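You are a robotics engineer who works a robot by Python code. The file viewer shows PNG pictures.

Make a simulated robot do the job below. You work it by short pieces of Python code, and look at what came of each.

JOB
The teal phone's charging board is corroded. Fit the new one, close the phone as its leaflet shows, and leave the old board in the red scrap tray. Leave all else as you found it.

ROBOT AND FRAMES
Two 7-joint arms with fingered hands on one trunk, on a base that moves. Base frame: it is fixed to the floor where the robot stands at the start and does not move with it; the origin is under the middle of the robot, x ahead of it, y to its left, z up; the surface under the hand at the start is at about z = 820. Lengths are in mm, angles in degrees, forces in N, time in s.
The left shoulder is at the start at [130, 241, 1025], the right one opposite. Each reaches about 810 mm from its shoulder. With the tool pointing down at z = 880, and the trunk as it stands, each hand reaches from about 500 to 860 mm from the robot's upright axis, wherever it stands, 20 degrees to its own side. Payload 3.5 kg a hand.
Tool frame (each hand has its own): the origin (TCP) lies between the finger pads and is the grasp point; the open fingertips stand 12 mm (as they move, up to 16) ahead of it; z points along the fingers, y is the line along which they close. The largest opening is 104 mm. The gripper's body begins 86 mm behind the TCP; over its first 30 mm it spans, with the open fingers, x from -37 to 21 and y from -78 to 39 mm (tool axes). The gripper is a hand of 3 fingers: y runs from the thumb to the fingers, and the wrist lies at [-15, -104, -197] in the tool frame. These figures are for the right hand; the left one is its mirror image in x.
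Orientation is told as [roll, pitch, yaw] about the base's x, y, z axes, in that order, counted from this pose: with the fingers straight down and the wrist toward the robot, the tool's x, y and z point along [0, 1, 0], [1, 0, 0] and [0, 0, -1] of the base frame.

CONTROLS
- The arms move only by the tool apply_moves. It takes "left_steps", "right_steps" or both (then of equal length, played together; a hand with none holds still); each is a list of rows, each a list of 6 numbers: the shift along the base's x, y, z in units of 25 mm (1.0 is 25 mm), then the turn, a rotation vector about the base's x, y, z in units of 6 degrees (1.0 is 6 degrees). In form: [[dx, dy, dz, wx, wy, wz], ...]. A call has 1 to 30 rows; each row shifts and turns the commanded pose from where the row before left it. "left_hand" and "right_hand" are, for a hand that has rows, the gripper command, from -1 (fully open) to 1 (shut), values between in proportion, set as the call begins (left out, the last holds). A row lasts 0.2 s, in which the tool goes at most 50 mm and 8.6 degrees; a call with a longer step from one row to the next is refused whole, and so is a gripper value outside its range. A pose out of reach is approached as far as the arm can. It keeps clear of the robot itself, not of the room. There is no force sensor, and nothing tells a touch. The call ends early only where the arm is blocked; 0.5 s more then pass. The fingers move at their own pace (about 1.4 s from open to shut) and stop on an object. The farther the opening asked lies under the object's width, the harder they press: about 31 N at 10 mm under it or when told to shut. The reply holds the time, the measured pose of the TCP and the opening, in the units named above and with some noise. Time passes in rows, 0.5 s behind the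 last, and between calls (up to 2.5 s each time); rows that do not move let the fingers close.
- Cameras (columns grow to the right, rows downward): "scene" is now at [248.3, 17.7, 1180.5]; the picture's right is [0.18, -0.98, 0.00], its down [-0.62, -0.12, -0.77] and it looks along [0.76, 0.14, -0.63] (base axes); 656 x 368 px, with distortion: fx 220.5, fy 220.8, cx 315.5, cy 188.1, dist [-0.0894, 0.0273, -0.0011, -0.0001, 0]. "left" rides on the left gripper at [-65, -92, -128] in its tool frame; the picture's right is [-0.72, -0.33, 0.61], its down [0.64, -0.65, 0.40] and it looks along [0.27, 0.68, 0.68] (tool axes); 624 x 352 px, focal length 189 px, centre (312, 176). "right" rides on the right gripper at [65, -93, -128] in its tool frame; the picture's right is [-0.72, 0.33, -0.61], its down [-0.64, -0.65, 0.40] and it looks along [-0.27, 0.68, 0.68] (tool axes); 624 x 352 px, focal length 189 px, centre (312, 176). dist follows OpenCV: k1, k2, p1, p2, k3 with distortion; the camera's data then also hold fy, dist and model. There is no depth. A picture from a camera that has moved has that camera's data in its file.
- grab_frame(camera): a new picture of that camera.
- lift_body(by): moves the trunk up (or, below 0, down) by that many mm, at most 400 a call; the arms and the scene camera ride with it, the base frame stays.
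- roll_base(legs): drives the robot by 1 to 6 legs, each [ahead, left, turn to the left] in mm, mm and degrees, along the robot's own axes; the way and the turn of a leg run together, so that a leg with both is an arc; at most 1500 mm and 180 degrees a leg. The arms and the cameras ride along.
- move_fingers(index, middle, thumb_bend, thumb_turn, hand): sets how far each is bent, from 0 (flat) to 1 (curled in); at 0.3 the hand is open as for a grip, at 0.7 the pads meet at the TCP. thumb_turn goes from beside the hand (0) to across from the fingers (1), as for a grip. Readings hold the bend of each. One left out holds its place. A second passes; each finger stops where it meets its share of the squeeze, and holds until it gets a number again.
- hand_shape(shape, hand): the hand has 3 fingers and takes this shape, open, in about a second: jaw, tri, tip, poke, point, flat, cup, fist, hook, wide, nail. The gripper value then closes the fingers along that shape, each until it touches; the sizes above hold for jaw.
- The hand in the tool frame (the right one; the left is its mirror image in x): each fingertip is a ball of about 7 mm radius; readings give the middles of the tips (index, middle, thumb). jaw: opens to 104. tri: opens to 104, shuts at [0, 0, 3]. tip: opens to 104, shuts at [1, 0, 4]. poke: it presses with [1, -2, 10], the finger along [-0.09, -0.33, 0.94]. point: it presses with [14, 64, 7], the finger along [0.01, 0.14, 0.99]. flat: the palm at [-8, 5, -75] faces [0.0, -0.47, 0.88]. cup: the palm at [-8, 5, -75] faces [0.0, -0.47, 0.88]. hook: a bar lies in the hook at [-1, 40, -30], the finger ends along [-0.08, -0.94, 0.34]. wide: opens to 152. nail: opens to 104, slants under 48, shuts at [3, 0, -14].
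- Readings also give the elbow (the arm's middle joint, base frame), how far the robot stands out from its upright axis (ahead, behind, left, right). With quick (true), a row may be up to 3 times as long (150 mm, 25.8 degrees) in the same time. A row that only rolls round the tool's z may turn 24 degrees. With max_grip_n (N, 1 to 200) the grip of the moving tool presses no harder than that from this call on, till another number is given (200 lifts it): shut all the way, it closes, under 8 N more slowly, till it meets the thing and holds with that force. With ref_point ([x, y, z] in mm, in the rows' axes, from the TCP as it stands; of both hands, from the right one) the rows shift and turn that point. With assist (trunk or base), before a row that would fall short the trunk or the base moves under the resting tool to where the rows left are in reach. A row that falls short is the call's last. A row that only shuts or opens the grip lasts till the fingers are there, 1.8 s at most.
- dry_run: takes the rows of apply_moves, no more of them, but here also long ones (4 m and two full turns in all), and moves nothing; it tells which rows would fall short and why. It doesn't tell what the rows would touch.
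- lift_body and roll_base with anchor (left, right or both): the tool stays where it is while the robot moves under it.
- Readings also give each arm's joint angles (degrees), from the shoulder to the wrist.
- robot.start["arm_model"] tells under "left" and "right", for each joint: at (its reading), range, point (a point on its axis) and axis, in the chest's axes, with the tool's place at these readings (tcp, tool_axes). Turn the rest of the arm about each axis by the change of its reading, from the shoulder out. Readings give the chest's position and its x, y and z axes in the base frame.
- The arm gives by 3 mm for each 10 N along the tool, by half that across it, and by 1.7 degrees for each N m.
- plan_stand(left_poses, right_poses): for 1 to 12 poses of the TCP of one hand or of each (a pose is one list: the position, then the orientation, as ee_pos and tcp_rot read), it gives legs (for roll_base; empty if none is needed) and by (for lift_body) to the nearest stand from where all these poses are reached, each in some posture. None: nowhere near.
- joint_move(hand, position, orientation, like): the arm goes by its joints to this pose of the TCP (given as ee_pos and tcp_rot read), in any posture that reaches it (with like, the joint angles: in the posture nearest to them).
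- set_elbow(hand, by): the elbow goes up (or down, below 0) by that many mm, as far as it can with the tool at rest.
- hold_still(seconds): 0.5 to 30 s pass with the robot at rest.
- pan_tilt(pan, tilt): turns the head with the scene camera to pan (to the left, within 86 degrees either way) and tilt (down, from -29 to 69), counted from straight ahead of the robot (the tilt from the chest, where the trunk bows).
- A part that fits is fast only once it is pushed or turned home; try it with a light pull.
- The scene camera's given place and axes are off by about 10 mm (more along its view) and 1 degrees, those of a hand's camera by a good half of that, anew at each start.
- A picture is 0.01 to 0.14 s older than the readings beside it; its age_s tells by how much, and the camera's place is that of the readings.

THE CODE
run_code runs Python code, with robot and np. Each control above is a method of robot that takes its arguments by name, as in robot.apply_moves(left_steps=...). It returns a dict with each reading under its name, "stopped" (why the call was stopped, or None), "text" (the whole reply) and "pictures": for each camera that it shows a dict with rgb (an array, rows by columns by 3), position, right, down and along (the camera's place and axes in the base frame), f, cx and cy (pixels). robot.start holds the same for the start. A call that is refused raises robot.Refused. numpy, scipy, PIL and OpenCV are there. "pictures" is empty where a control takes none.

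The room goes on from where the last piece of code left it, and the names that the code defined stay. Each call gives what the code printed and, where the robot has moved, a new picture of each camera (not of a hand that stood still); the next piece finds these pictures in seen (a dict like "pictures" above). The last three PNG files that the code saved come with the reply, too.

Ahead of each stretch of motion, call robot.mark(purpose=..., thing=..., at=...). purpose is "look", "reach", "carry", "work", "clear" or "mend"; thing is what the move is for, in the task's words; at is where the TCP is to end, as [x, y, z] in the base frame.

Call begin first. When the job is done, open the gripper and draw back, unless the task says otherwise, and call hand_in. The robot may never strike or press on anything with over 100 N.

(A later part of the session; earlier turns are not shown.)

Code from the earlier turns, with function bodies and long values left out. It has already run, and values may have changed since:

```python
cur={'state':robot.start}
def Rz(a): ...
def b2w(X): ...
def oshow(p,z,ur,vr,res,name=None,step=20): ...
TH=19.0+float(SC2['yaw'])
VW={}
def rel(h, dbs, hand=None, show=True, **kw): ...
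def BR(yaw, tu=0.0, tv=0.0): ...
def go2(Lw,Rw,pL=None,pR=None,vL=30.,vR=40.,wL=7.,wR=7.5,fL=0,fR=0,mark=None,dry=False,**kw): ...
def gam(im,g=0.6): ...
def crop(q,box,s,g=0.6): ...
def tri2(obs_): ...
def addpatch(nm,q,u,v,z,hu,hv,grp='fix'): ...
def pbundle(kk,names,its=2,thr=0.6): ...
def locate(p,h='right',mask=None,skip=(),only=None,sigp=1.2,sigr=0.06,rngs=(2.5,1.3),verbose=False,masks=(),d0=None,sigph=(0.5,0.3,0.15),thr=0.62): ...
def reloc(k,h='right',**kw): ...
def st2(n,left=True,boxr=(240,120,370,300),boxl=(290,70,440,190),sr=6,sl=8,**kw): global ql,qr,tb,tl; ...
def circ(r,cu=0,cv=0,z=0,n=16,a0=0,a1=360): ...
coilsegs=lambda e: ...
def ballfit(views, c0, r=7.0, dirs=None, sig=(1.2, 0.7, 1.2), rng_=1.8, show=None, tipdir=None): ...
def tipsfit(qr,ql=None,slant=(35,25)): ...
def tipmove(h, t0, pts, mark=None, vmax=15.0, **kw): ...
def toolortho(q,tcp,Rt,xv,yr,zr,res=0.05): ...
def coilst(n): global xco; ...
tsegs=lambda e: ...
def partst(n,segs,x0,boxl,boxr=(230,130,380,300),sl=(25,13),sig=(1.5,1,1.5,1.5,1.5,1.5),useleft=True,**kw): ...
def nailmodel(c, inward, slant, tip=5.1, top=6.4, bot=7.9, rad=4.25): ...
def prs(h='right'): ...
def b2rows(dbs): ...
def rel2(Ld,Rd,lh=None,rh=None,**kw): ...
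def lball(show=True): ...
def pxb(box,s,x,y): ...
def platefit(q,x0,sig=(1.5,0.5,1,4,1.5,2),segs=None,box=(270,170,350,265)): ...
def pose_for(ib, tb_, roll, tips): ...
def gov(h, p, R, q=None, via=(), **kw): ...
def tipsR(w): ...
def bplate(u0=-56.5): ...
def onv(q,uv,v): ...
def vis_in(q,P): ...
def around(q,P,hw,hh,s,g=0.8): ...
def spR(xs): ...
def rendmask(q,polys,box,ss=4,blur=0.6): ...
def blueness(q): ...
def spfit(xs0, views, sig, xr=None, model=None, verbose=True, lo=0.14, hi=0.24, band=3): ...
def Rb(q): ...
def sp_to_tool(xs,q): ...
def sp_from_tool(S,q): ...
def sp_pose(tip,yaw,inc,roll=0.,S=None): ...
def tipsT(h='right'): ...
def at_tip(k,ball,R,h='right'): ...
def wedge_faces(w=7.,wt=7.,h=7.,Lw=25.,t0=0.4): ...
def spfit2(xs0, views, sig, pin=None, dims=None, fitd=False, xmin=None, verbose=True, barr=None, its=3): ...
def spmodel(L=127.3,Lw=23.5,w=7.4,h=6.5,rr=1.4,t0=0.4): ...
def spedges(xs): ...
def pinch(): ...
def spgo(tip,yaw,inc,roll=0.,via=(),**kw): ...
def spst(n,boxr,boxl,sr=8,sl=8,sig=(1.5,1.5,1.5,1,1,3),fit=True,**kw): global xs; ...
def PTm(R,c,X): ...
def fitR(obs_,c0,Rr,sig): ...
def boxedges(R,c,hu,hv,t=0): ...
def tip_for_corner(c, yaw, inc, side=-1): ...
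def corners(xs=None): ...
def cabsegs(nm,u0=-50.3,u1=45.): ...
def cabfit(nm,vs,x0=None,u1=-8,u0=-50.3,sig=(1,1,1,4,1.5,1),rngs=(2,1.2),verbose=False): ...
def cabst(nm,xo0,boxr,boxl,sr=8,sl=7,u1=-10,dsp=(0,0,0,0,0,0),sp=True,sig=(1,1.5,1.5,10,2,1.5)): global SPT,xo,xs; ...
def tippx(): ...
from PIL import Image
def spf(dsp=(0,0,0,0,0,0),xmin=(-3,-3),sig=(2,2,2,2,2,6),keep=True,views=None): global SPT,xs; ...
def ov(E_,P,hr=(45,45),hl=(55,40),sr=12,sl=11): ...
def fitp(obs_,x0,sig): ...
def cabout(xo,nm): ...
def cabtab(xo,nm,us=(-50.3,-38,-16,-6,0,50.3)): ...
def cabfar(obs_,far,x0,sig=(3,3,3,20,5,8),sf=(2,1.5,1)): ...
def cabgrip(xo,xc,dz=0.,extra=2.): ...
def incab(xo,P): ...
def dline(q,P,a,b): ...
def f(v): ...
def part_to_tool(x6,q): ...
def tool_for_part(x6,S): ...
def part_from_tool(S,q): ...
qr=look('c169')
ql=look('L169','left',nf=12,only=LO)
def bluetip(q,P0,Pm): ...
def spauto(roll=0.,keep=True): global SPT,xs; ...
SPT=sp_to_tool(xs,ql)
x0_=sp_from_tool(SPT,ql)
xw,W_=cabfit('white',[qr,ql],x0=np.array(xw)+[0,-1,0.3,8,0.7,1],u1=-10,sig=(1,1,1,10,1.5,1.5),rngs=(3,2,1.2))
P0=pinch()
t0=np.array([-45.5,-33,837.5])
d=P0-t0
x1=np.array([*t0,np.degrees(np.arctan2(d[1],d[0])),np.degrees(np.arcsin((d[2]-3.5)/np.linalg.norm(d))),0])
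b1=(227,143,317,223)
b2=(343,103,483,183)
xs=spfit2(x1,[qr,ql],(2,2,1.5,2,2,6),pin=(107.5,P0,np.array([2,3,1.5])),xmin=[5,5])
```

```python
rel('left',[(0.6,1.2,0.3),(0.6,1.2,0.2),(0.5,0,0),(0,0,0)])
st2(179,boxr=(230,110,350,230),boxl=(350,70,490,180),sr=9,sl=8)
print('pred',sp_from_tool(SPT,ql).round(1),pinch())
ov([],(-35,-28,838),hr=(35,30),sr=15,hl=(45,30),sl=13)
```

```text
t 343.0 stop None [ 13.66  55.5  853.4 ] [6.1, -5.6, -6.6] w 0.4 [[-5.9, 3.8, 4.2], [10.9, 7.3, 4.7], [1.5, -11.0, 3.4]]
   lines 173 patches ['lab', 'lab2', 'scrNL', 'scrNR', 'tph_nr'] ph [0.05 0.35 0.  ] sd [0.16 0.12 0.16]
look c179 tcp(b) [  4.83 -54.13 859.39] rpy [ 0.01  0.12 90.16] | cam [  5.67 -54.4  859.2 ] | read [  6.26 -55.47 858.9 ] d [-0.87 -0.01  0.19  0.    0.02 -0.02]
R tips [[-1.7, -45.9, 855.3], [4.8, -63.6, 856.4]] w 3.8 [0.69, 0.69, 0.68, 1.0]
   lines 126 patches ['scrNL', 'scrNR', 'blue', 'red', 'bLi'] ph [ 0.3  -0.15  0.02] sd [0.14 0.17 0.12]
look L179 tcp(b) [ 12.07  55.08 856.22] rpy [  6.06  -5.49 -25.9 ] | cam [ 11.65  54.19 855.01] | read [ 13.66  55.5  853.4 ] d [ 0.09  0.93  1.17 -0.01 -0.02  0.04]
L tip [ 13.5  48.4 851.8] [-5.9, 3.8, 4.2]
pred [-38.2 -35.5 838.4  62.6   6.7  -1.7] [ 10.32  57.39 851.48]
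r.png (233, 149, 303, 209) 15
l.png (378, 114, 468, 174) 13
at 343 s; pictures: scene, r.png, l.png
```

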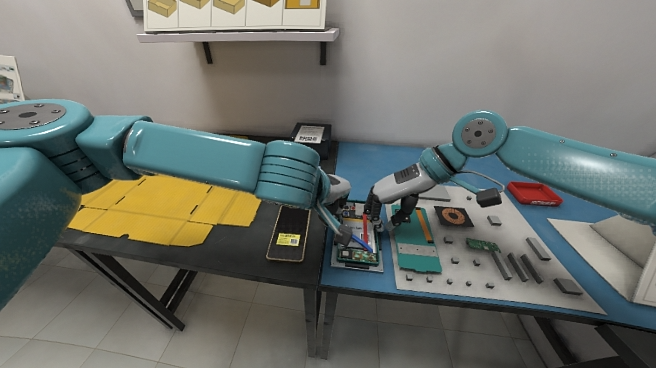

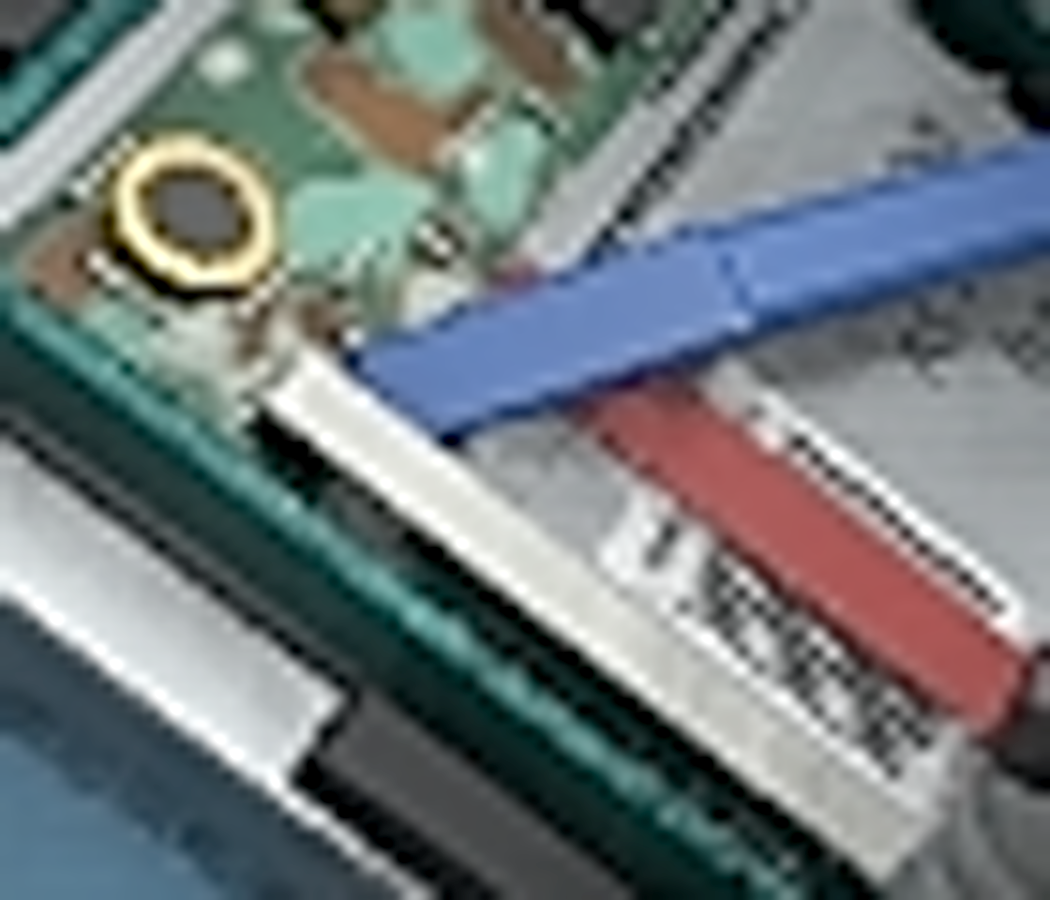

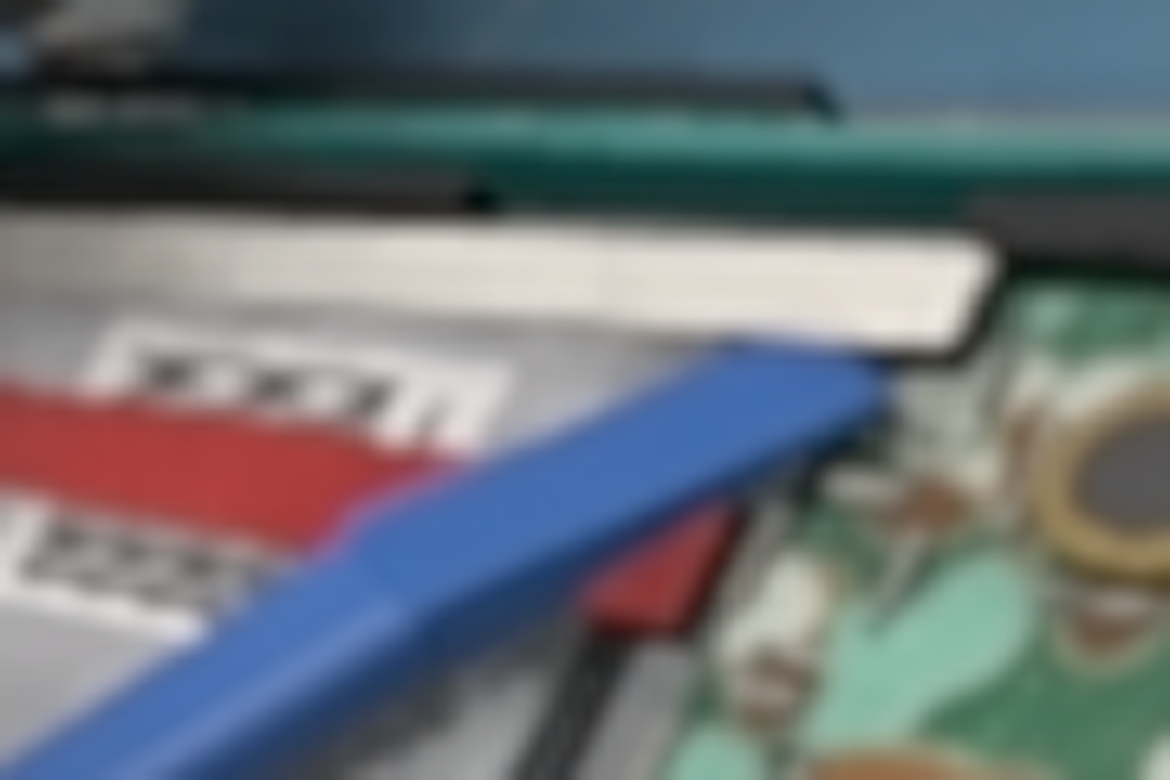

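```python
rel('left',[(0,0.3,1.2),(1.2,-0.3,0.5),(1.4,-0.5,0),(1.4,-0.7,0),(0,0,0)])
st2(180,boxr=(230,110,350,230),boxl=(350,70,490,180),sr=9,sl=8)
print('pred',sp_from_tool(SPT,ql).round(1),pinch())
ov([],(-35,-28,838),hr=(35,30),sr=15,hl=(45,30),sl=13)
```

```text
t 344.1 stop None [ 16.47  55.05 854.3 ] [6.1, -5.4, -6.7] w 0.5 [[-5.9, 3.8, 4.2], [10.9, 7.3, 4.7], [1.2, -11.7, 2.3]]
   lines 173 patches ['lab', 'lab2', 'scrNR', 'tph_nr'] ph [0.05 0.35 0.  ] sd [0.16 0.12 0.15]
look c180 tcp(b) [  4.84 -54.21 859.41] rpy [ 0.01  0.12 90.17] | cam [  5.67 -54.39 859.21] | read [  6.26 -55.47 858.9 ] d [-0.82 -0.1   0.21 -0.    0.02 -0.01]
R tips [[-1.7, -45.9, 855.3], [4.8, -63.7, 856.4]] w 3.8 [0.69, 0.69, 0.68, 1.0]
   lines 117 patches ['scrNL', 'scrNR', 'blue', 'red', 'bLi'] ph [0.44 0.05 0.04] sd [0.14 0.18 0.12]
look L180 tcp(b) [ 16.    54.72 857.32] rpy [  6.11  -5.49 -25.96] | cam [ 16.71  53.88 856.74] | read [ 16.47  55.05 854.3 ] d [-0.95  0.58  0.59 -0.02 -0.    0.  ]
L tip [ 17.4  48.  852.9] [-5.9, 3.8, 4.2]
pred [-34.3 -35.8 839.4  62.6   6.8  -1.7] [ 13.81  57.02 853.07]
r.png (233, 149, 303, 209) 15
l.png (384, 116, 474, 176) 13
at 344 s; pictures: scene, left, r.png, l.png
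```

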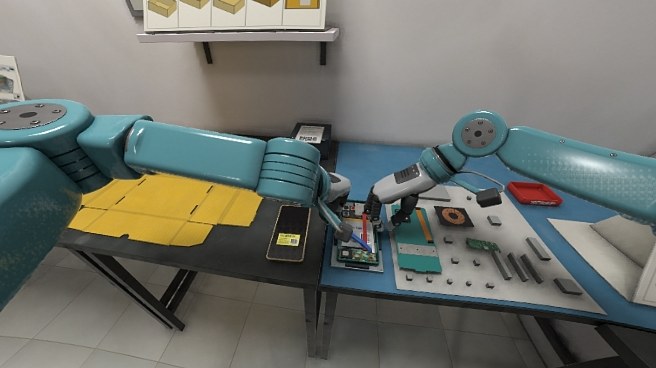

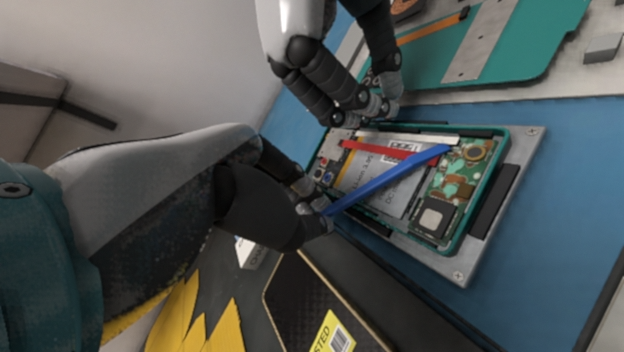

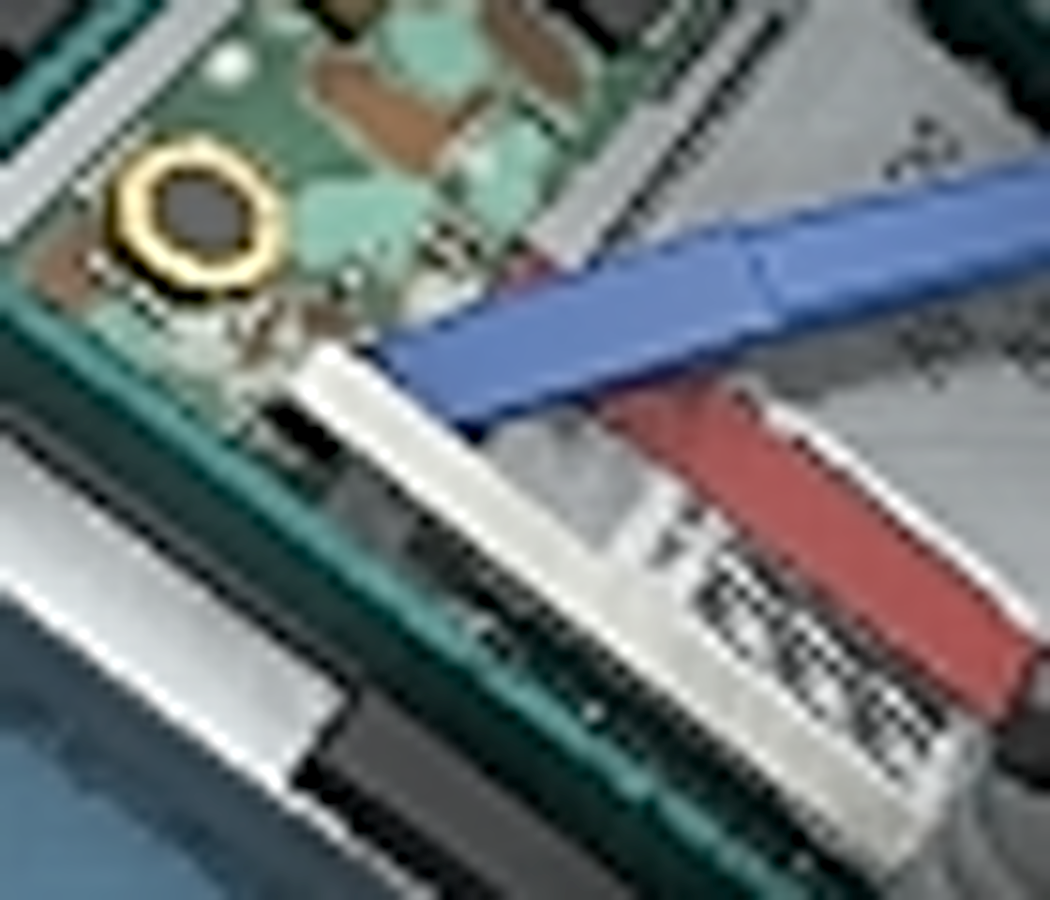

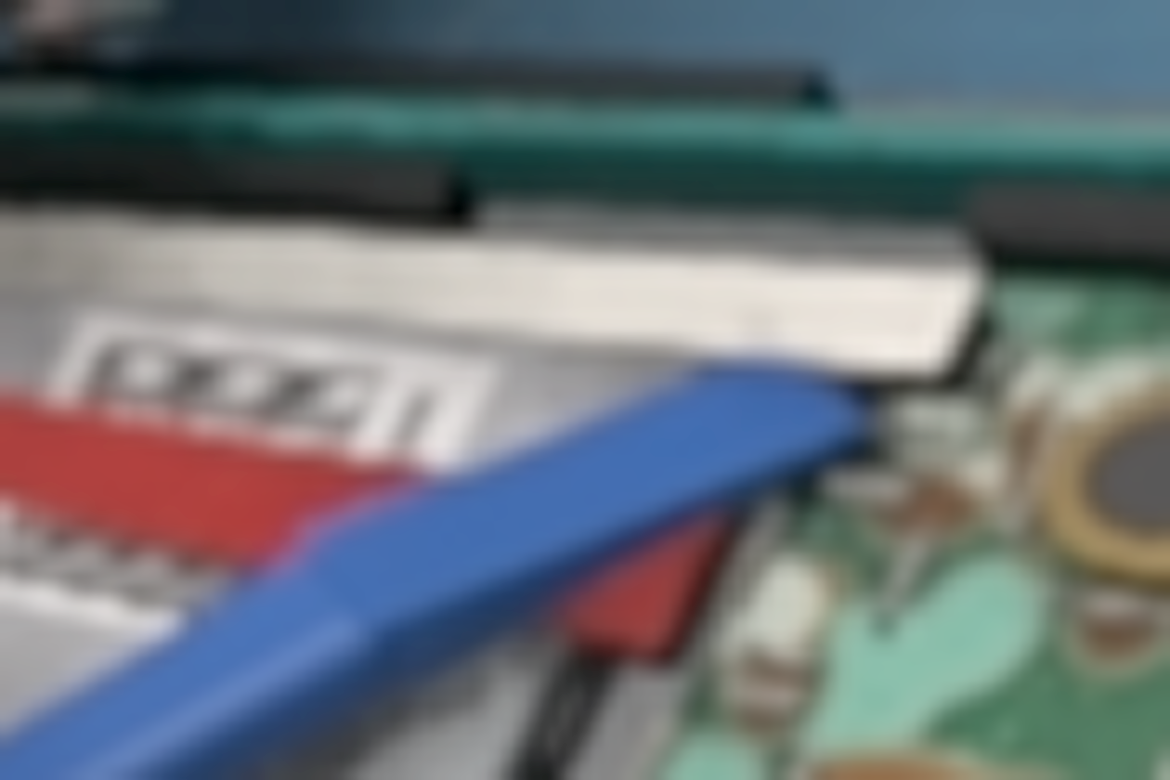

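```python
def endpts(kr,kl,P=(-49,-33,838)):
    out=[]
    for k in (kr,kl):
        q=VW[k];im,box=around(q,P,16,14,18 if k[0]=='c' else 18,0.8);out.append(im);print(k,box)
    return np.hstack(out)
Image.fromarray(np.vstack([endpts('c173','L173'),endpts('c180','L180')])).save('r.png')
ims=[oshow(VW[k],837.6,(-56,56),(-47,-10),0.1,None,10).transpose(1,0,2) for k in ('L172','L178','L180')]
Image.fromarray(gam(np.vstack(ims),0.8)).save('l.png')
```

```text
c173 (238, 157, 270, 185)
L173 (426, 113, 458, 141)
c180 (237, 159, 269, 187)
L180 (439, 128, 471, 156)
at 344 s; pictures: r.png, l.png
```

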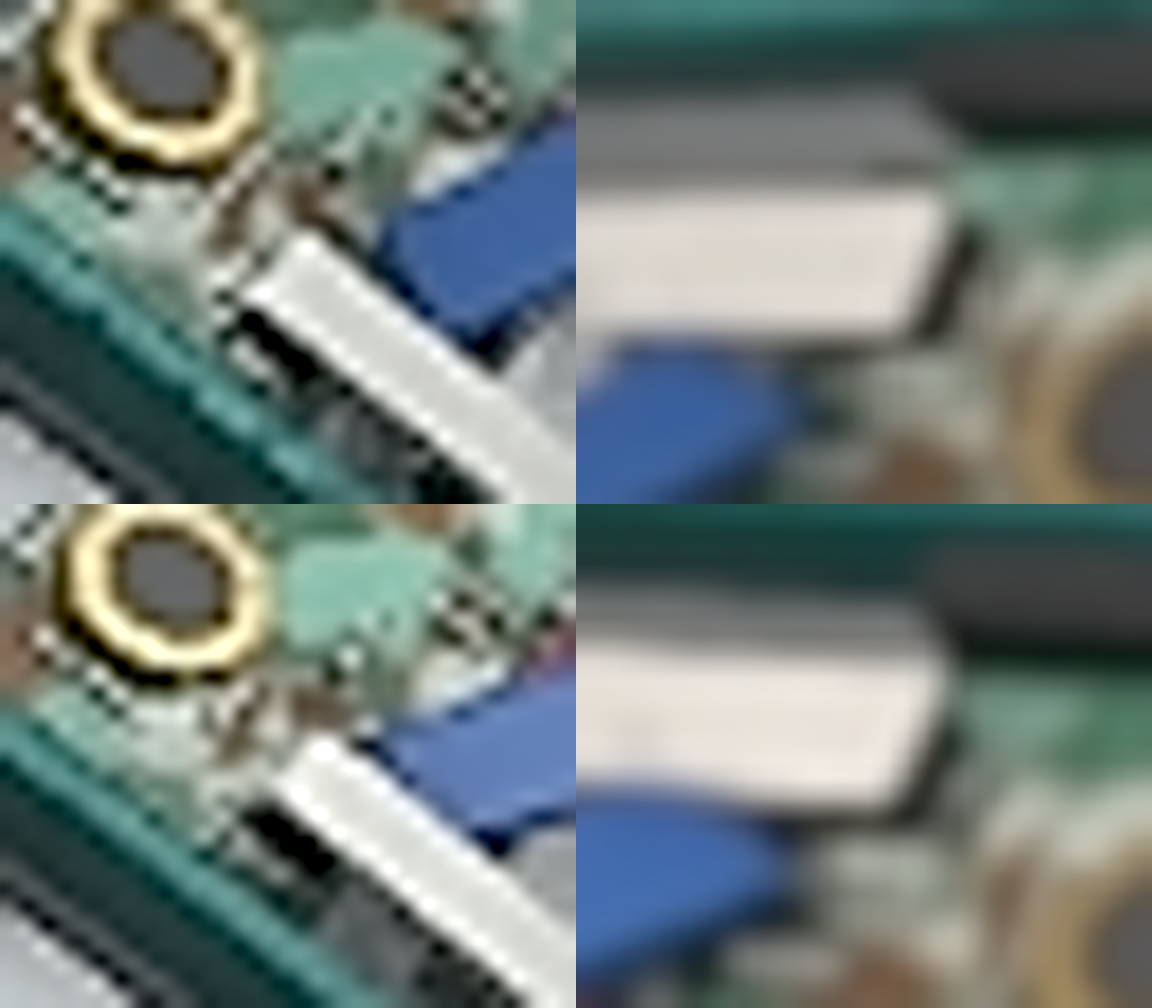

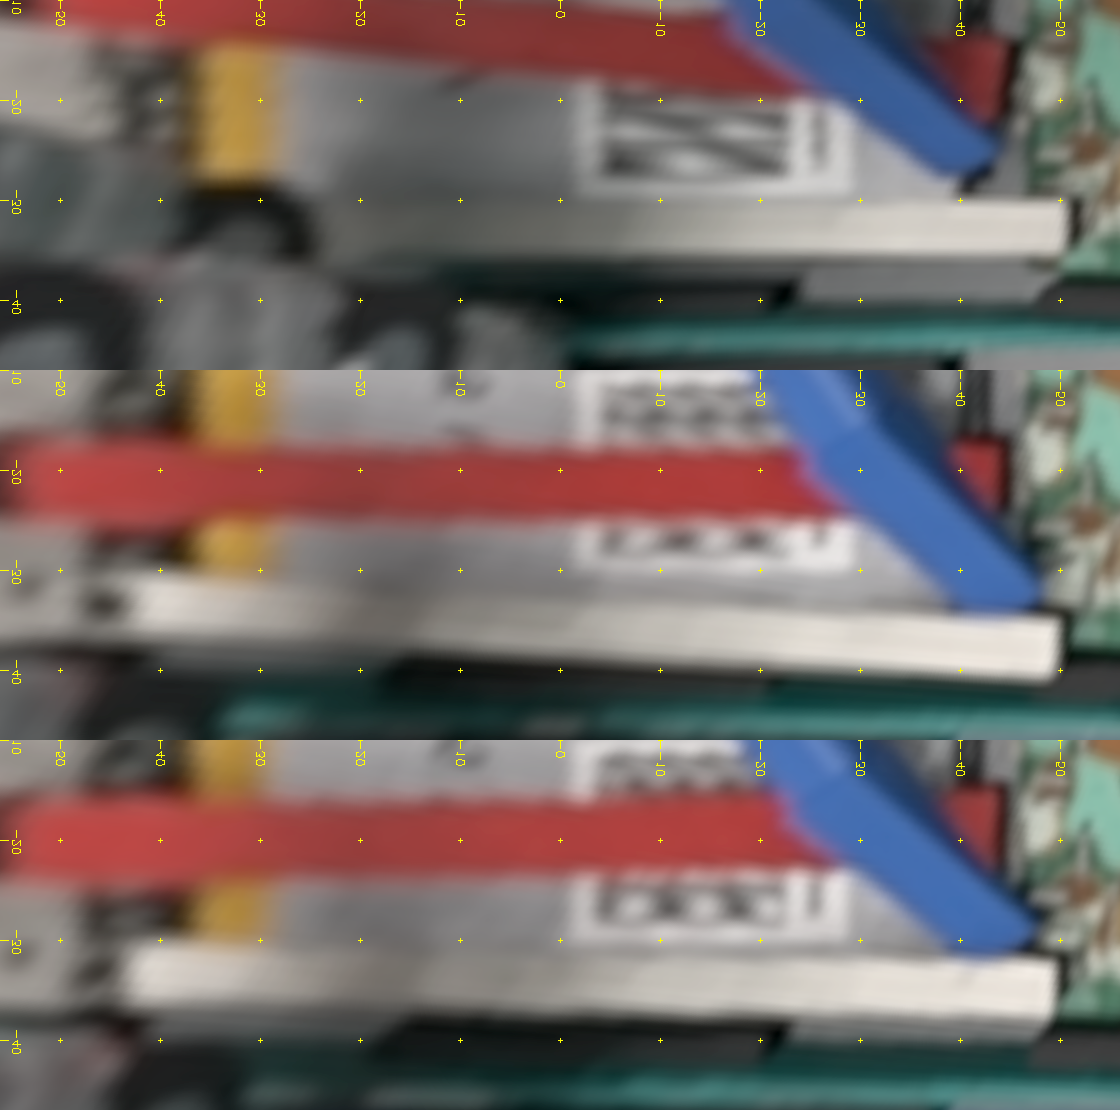

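```python
rel('left',[(-2,-0.3,0),(-2,-0.5,0.5),(-2,-0.5,0.7),(-1,-0.3,0.5),(0,0,0)])
st2(181,boxr=(230,110,350,230),boxl=(350,70,490,180),sr=9,sl=8)
print('pred',sp_from_tool(SPT,ql).round(1),pinch())
ov([],(-35,-28,838),hr=(35,30),sr=15,hl=(45,30),sl=13)
```

```text
t 345.3 stop None [  9.23  54.93 856.9 ] [6.1, -5.7, -6.4] w 0.5 [[-6.1, 5.1, 4.0], [10.9, 7.3, 4.7], [-0.2, -10.5, 3.1]]
   lines 172 patches ['lab', 'lab2', 'scrNL', 'scrNR', 'tph_nr'] ph [0.05 0.35 0.  ] sd [0.16 0.12 0.15]
look c181 tcp(b) [  5.05 -53.87 859.32] rpy [ 0.02  0.14 90.17] | cam [  5.85 -54.08 859.06] | read [  6.49 -55.12 858.8 ] d [-0.82 -0.06  0.27 -0.    0.02 -0.02]
R tips [[-1.5, -45.6, 855.2], [5.0, -63.4, 856.3]] w 3.8 [0.69, 0.69, 0.68, 1.0]
   lines 132 patches ['scrNL', 'scrNR', 'blue', 'pcb', 'bLi'] ph [0.16 0.07 0.01] sd [0.14 0.18 0.12]
look L181 tcp(b) [  9.51  54.15 859.8 ] rpy [  6.26  -5.6  -25.72] | cam [ 10.17  54.4  857.92] | read [  9.23  54.93 856.9 ] d [-0.53 -0.45  1.89 -0.02 -0.01  0.02]
L tip [ 12.   46.7 855.7] [-6.1, 5.1, 4.0]
pred [-40.4 -36.5 841.6  62.8   6.9  -1.8] [  7.95  55.34 855.24]
r.png (233, 149, 303, 209) 15
l.png (376, 117, 466, 177) 13
at 345 s; pictures: scene, left, r.png, l.png
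```

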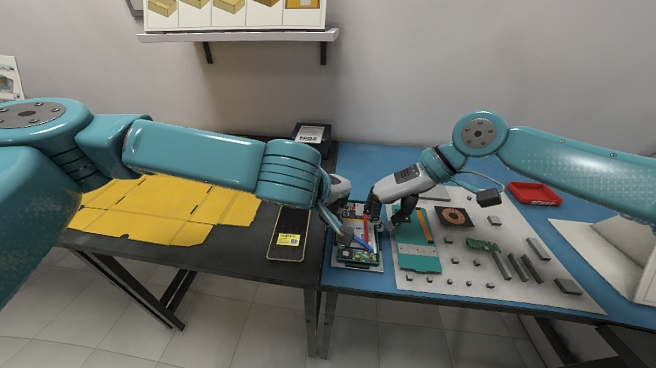

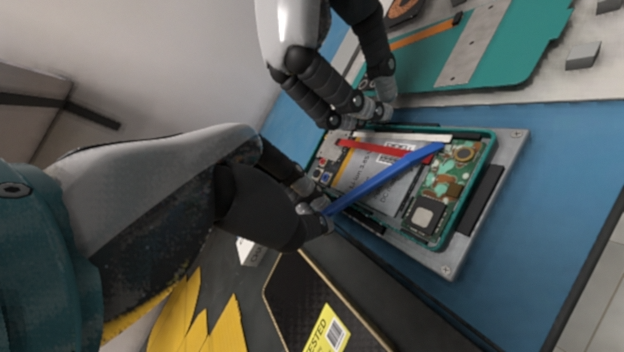

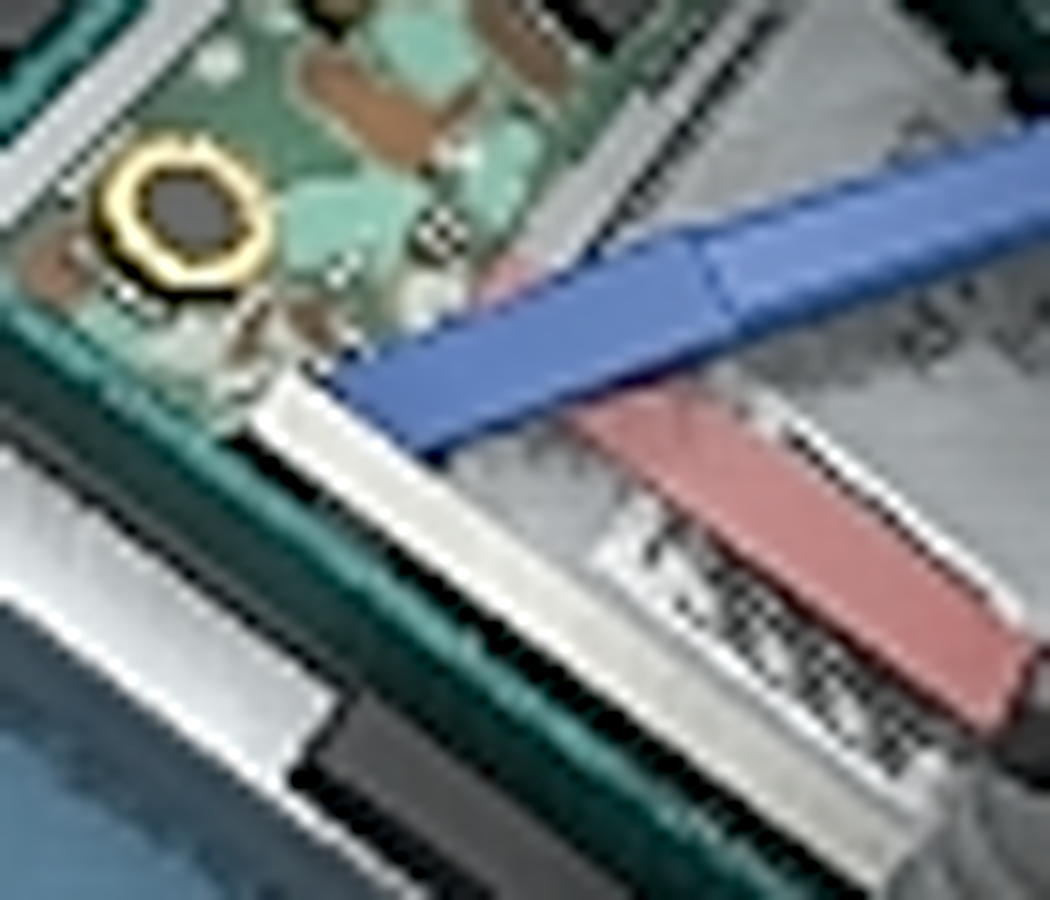

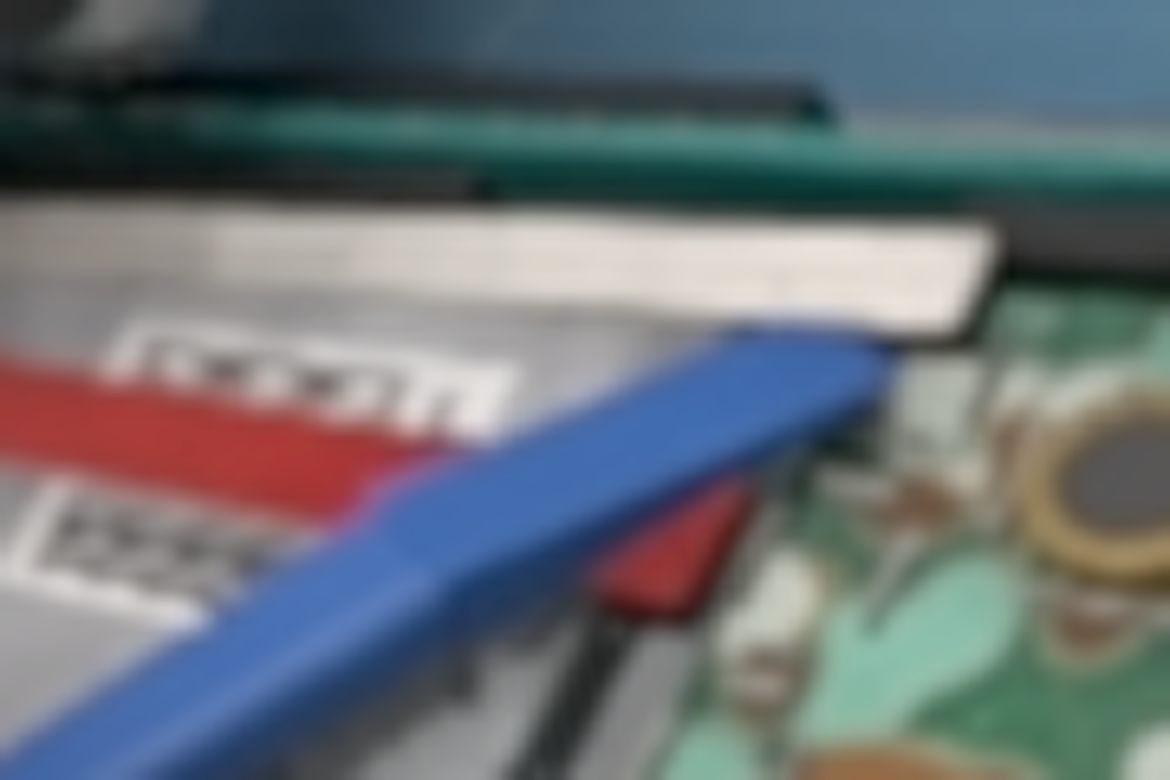

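```python
b1=(233,149,303,209);b2=(376,117,466,177)
for nm,a,b in (('kink far',(738,325),(368,492)),('kink near',(690,232),(432,570)),('near corner',(325,378),(895,365)),('white NL',(292,370),(955,335)),('white NR',(245,420),(1003,228)),('motor',(192,210),(1135,490)),('red NL',(512,255),(690,610))):
    print(nm,tri2([(qr,pxb(b1,15,*a)),(ql,pxb(b2,13,*b))]))
Image.fromarray(crop(ql,(290,160,370,250),12,0.7)).save('l.png')
Image.fromarray(crop(qr,(300,120,370,185),14,0.6)).save('r.png')
print(cur['state']['left_fingertips'],cur['state']['left_bend'],cur['state']['left_width'])
```

```text
kink far (array([-31.3 , -16.68, 847.95]), [0.16, 0.16])
kink near (array([-37.05, -13.07, 847.79]), [0.33, 0.33])
near corner (array([-48.49, -32.71, 838.  ]), [0.04, 0.04])
white NL (array([-50.53, -34.35, 838.68]), [0.23, 0.23])
white NR (array([-50.74, -39.93, 839.88]), [0.24, 0.24])
motor (array([-60.79, -28.27, 836.67]), [0.12, 0.12])
red NL (array([-44.87, -16.96, 838.69]), [0.37, 0.37])
[[-6.1, 5.1, 4.0], [10.9, 7.3, 4.7], [-0.2, -10.5, 3.1]] [0.7, 0.7, 0.67, 1.0] 0.5
at 345 s; pictures: l.png, r.png
```

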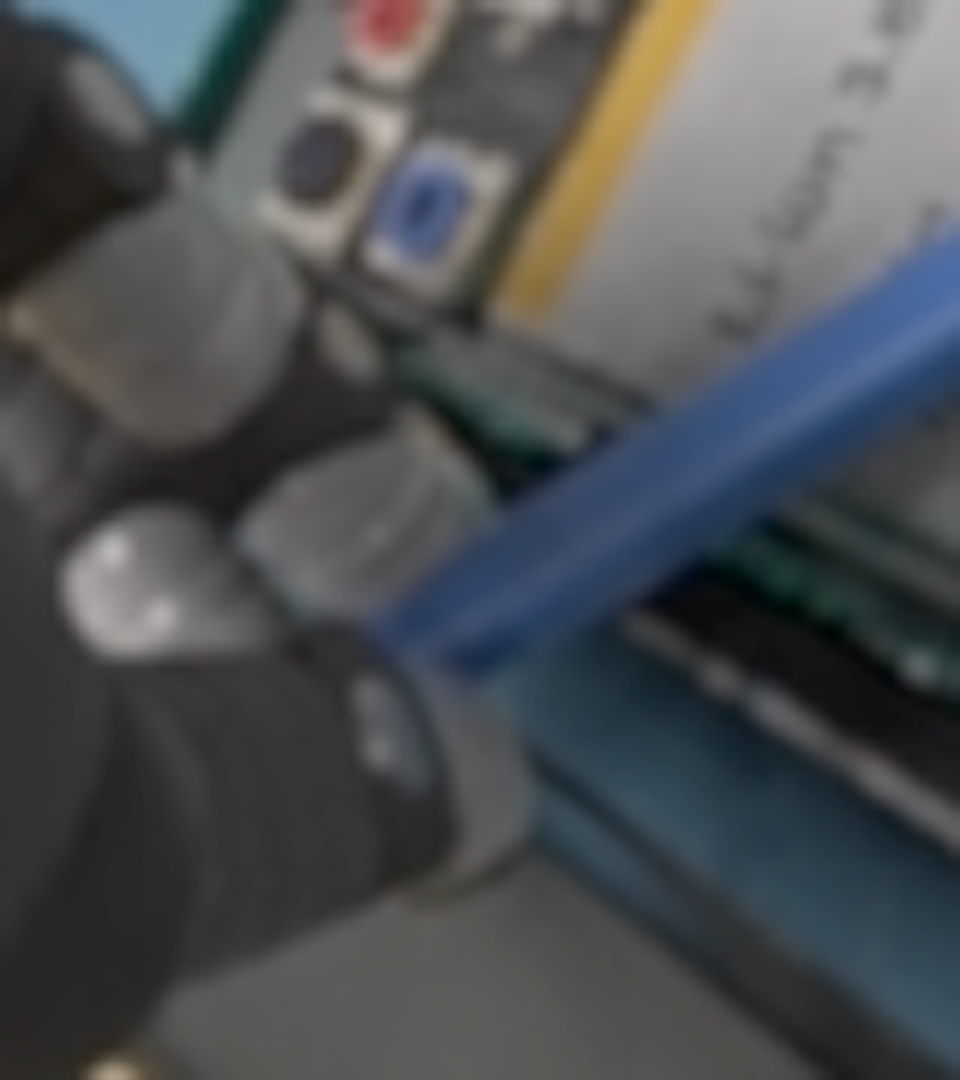

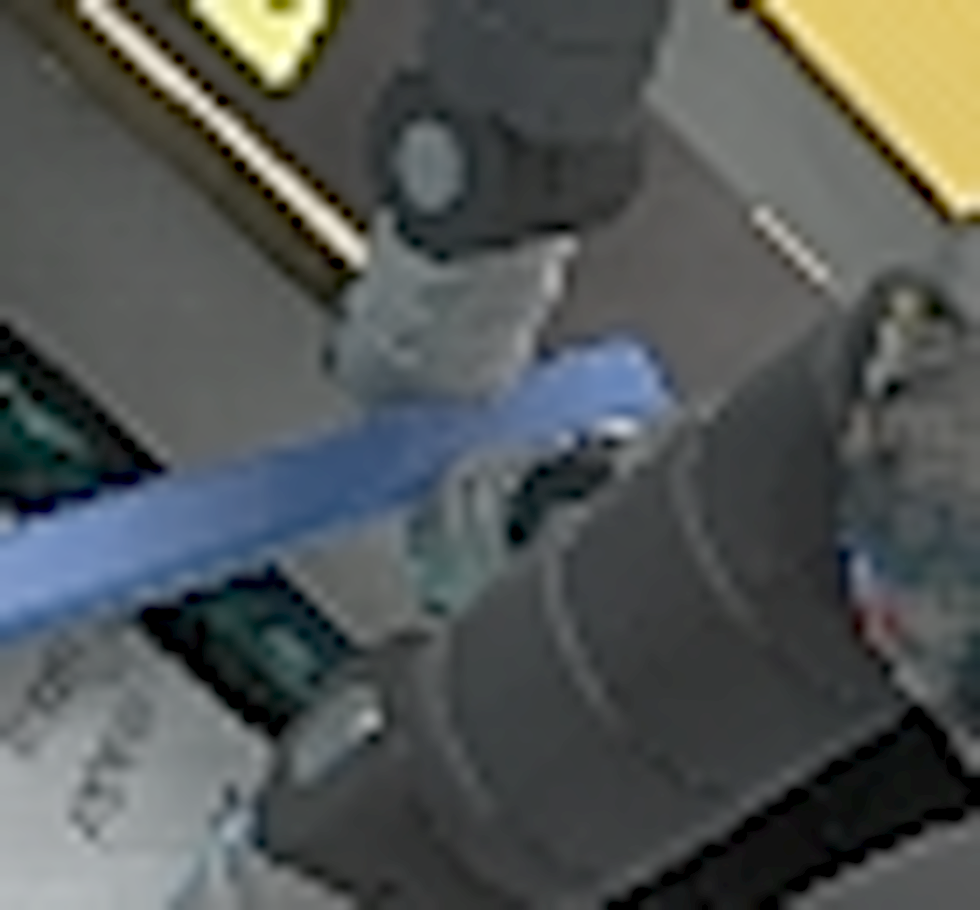

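```python
P0=pinch();t0=np.array([-45.5,-34.5,837.6]);d=P0-t0
xs=np.array([*t0,np.degrees(np.arctan2(d[1],d[0])),np.degrees(np.arcsin((d[2]-3.5)/np.linalg.norm(d))),0]);print(xs,np.linalg.norm(d))
SPT=sp_to_tool(xs,ql)
pL=(ql['tcp'],ql['Rt']);pR=(qr['tcp'],qr['Rt'])
t1=t0+np.array([0.5,1.0,0])
r=go2([sp_pose(t1,xs[3],2.6)],[(b2w(np.array([5,-50.4,855.])),BR(90)),(b2w(np.array([5,-50.4,850.0])),BR(90))],pL=pL,pR=pR,vL=2.5,vR=3,wL=2,mark=('work','white cable','left'))
rel('left',[(0,0,-1),(0,0,-1),(0,0,-1)])
st2(182,boxr=(230,110,350,230),boxl=(350,70,490,180),sr=9,sl=8)
print('pred',sp_from_tool(SPT,ql).round(1),pinch())
ov([],(-35,-28,838),hr=(35,30),sr=15,hl=(45,30),sl=13)
```

```text
[-45.5  -34.5  837.6   59.25   7.66   0.  ] 106.01608681245615
t 346.7 stopped None
  left [642.4, 226.0, 849.1] [0.9, -5.2, -6.0] w 0.6 jaw q [116.3, 30.8, -96.8, 117.9, 54.5, -69.0, 72.9]
  right [673.8, 123.1, 850.7] [-0.2, -0.2, 109.2] w 3.9 jaw q [110.7, 34.8, -89.4, 90.5, 115.9, -62.7, -41.9]
t 347.8 stop None [ 11.43  56.07 846.5 ] [1.0, -5.4, -6.0] w 1.1 [[-5.3, 5.0, 3.6], [10.9, 7.3, 4.7], [0.4, -10.6, 1.1]]
   lines 174 patches ['lab', 'lab2', 'scrNR', 'tph_nr'] ph [0.05 0.35 0.  ] sd [0.15 0.11 0.14]
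look c182 tcp(b) [  5.34 -50.34 851.2 ] rpy [-0.26 -0.18 89.87] | cam [  6.86 -51.92 850.68] | read [  7.1  -52.16 850.9 ] d [-1.87  0.95  0.51  0.01  0.03  0.02]
R tips [[-2.0, -41.2, 846.9], [5.2, -59.8, 848.2]] w 4.0 [0.68, 0.69, 0.68, 1.0]
   lines 138 patches ['scrNL', 'scrNR', 'red', 'bLi'] ph [ 0.19 -0.07  0.03] sd [0.14 0.17 0.13]
look L182 tcp(b) [ 10.53  55.91 848.57] rpy [  1.09  -5.35 -25.25] | cam [ 11.21  57.47 847.33] | read [ 11.43  56.07 846.5 ] d [-0.08 -1.75  1.26 -0.03 -0.01  0.07]
L tip [ 13.1  48.9 845.4] [-5.3, 5.0, 3.6]
pred [-45.3 -34.1 835.8  59.2   2.5  -0.2] [  8.86  57.35 845.12]
r.png (235, 148, 305, 208) 15
l.png (376, 115, 466, 175) 13
at 348 s; pictures: scene, right, left, r.png, l.png
```

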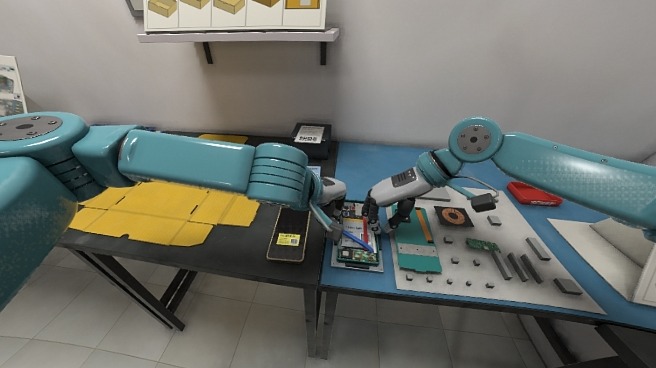

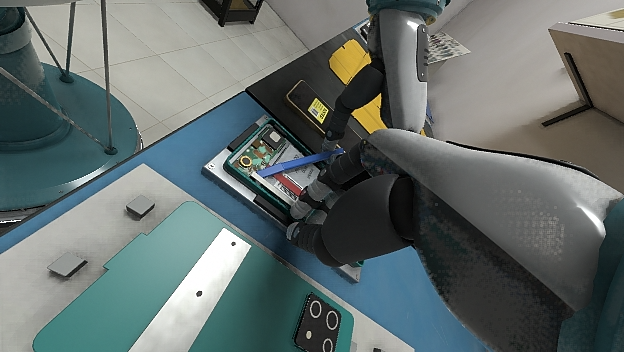

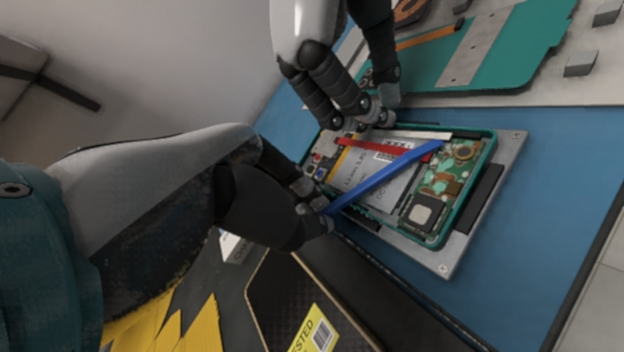

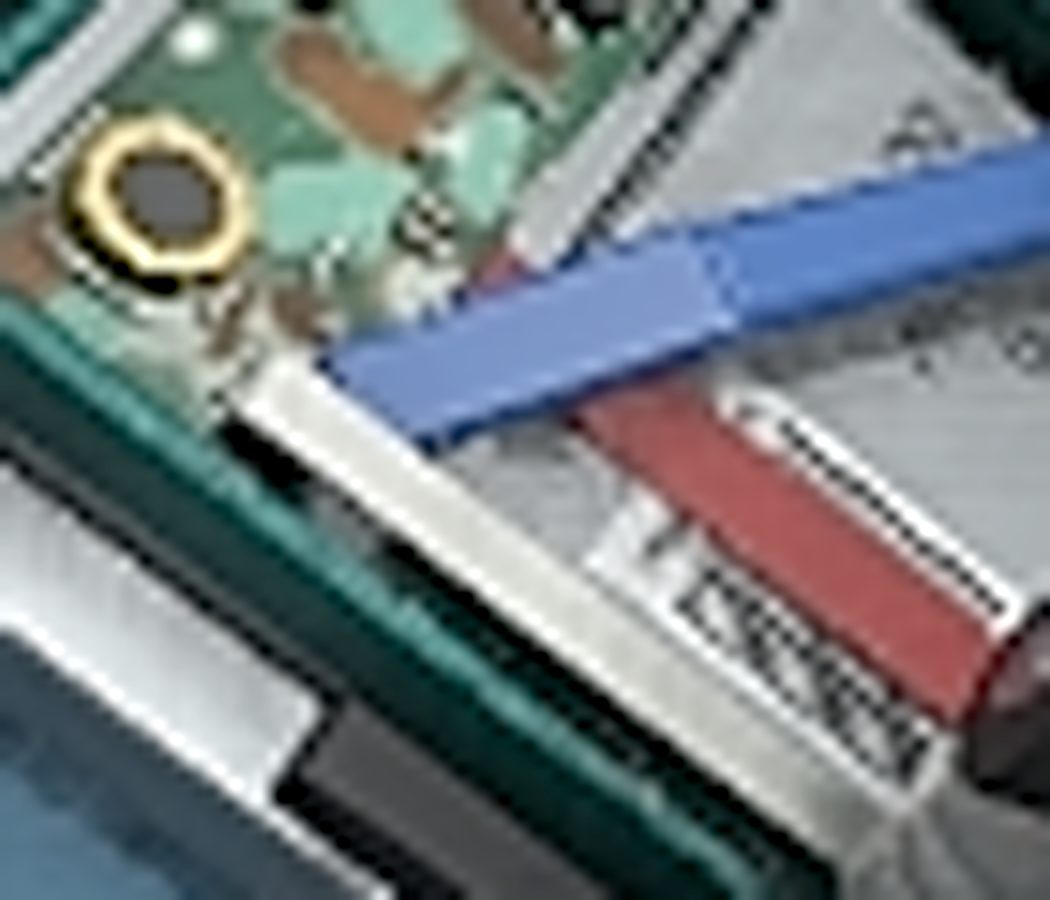

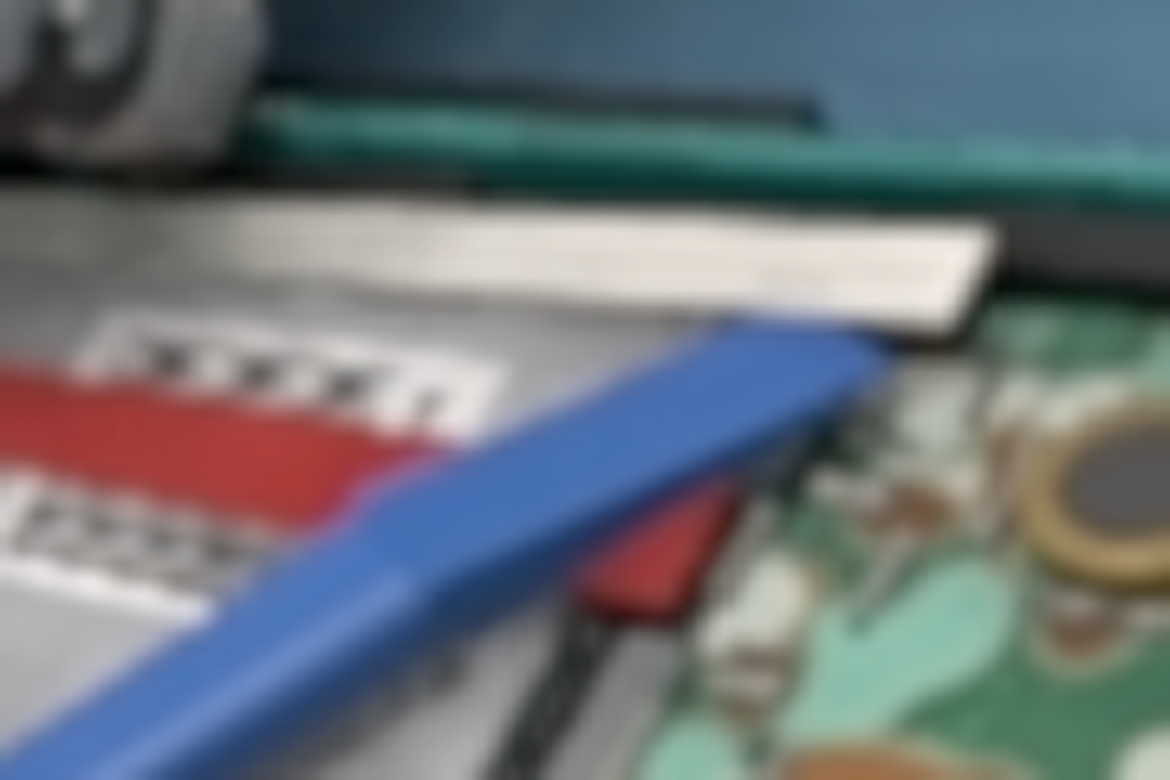

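```python
rel('left',[(0,0,-1),(0,0,-1),(0,0,-1)])
st2(183,boxr=(230,110,350,230),boxl=(350,70,490,180),sr=9,sl=8)
print('pred',sp_from_tool(SPT,ql).round(1),pinch())
ov([],(-35,-28,838),hr=(35,30),sr=15,hl=(45,30),sl=13)
```

```text
t 348.7 stop None [ 11.72  54.48 844.7 ] [0.9, -5.3, -5.9] w 0.6 [[-5.3, 5.0, 3.6], [11.2, 6.0, 3.6], [-1.3, -10.2, 1.7]]
   lines 175 patches ['lab', 'lab2', 'scrNR', 'tph_nr'] ph [0.05 0.35 0.  ] sd [0.14 0.11 0.13]
look c183 tcp(b) [  5.01 -50.39 850.99] rpy [-0.21 -0.17 89.86] | cam [  6.59 -51.88 850.52] | read [  6.75 -52.25 850.6 ] d [-1.87  0.86  0.47  0.01  0.03  0.02]
R tips [[-1.0, -41.8, 846.7], [4.9, -59.9, 848.0]] w 5.3 [0.69, 0.69, 0.68, 1.0]
   lines 136 patches ['scrNL', 'scrNR', 'red', 'bLi'] ph [ 0.12 -0.04  0.02] sd [0.14 0.15 0.13]
look L183 tcp(b) [ 10.26  54.6  846.41] rpy [  1.    -5.21 -25.21] | cam [ 10.09  54.93 844.85] | read [ 11.72  54.48 844.7 ] d [ 0.33 -0.39  1.54 -0.02 -0.01  0.09]
L tip [ 12.8  47.6 843.2] [-5.3, 5.0, 3.6]
pred [-45.5 -35.4 833.8  59.3   2.4  -0.1] [  8.22  55.34 842.84]
r.png (235, 148, 305, 208) 15
l.png (374, 115, 464, 175) 13
at 349 s; pictures: scene, r.png, l.png
```

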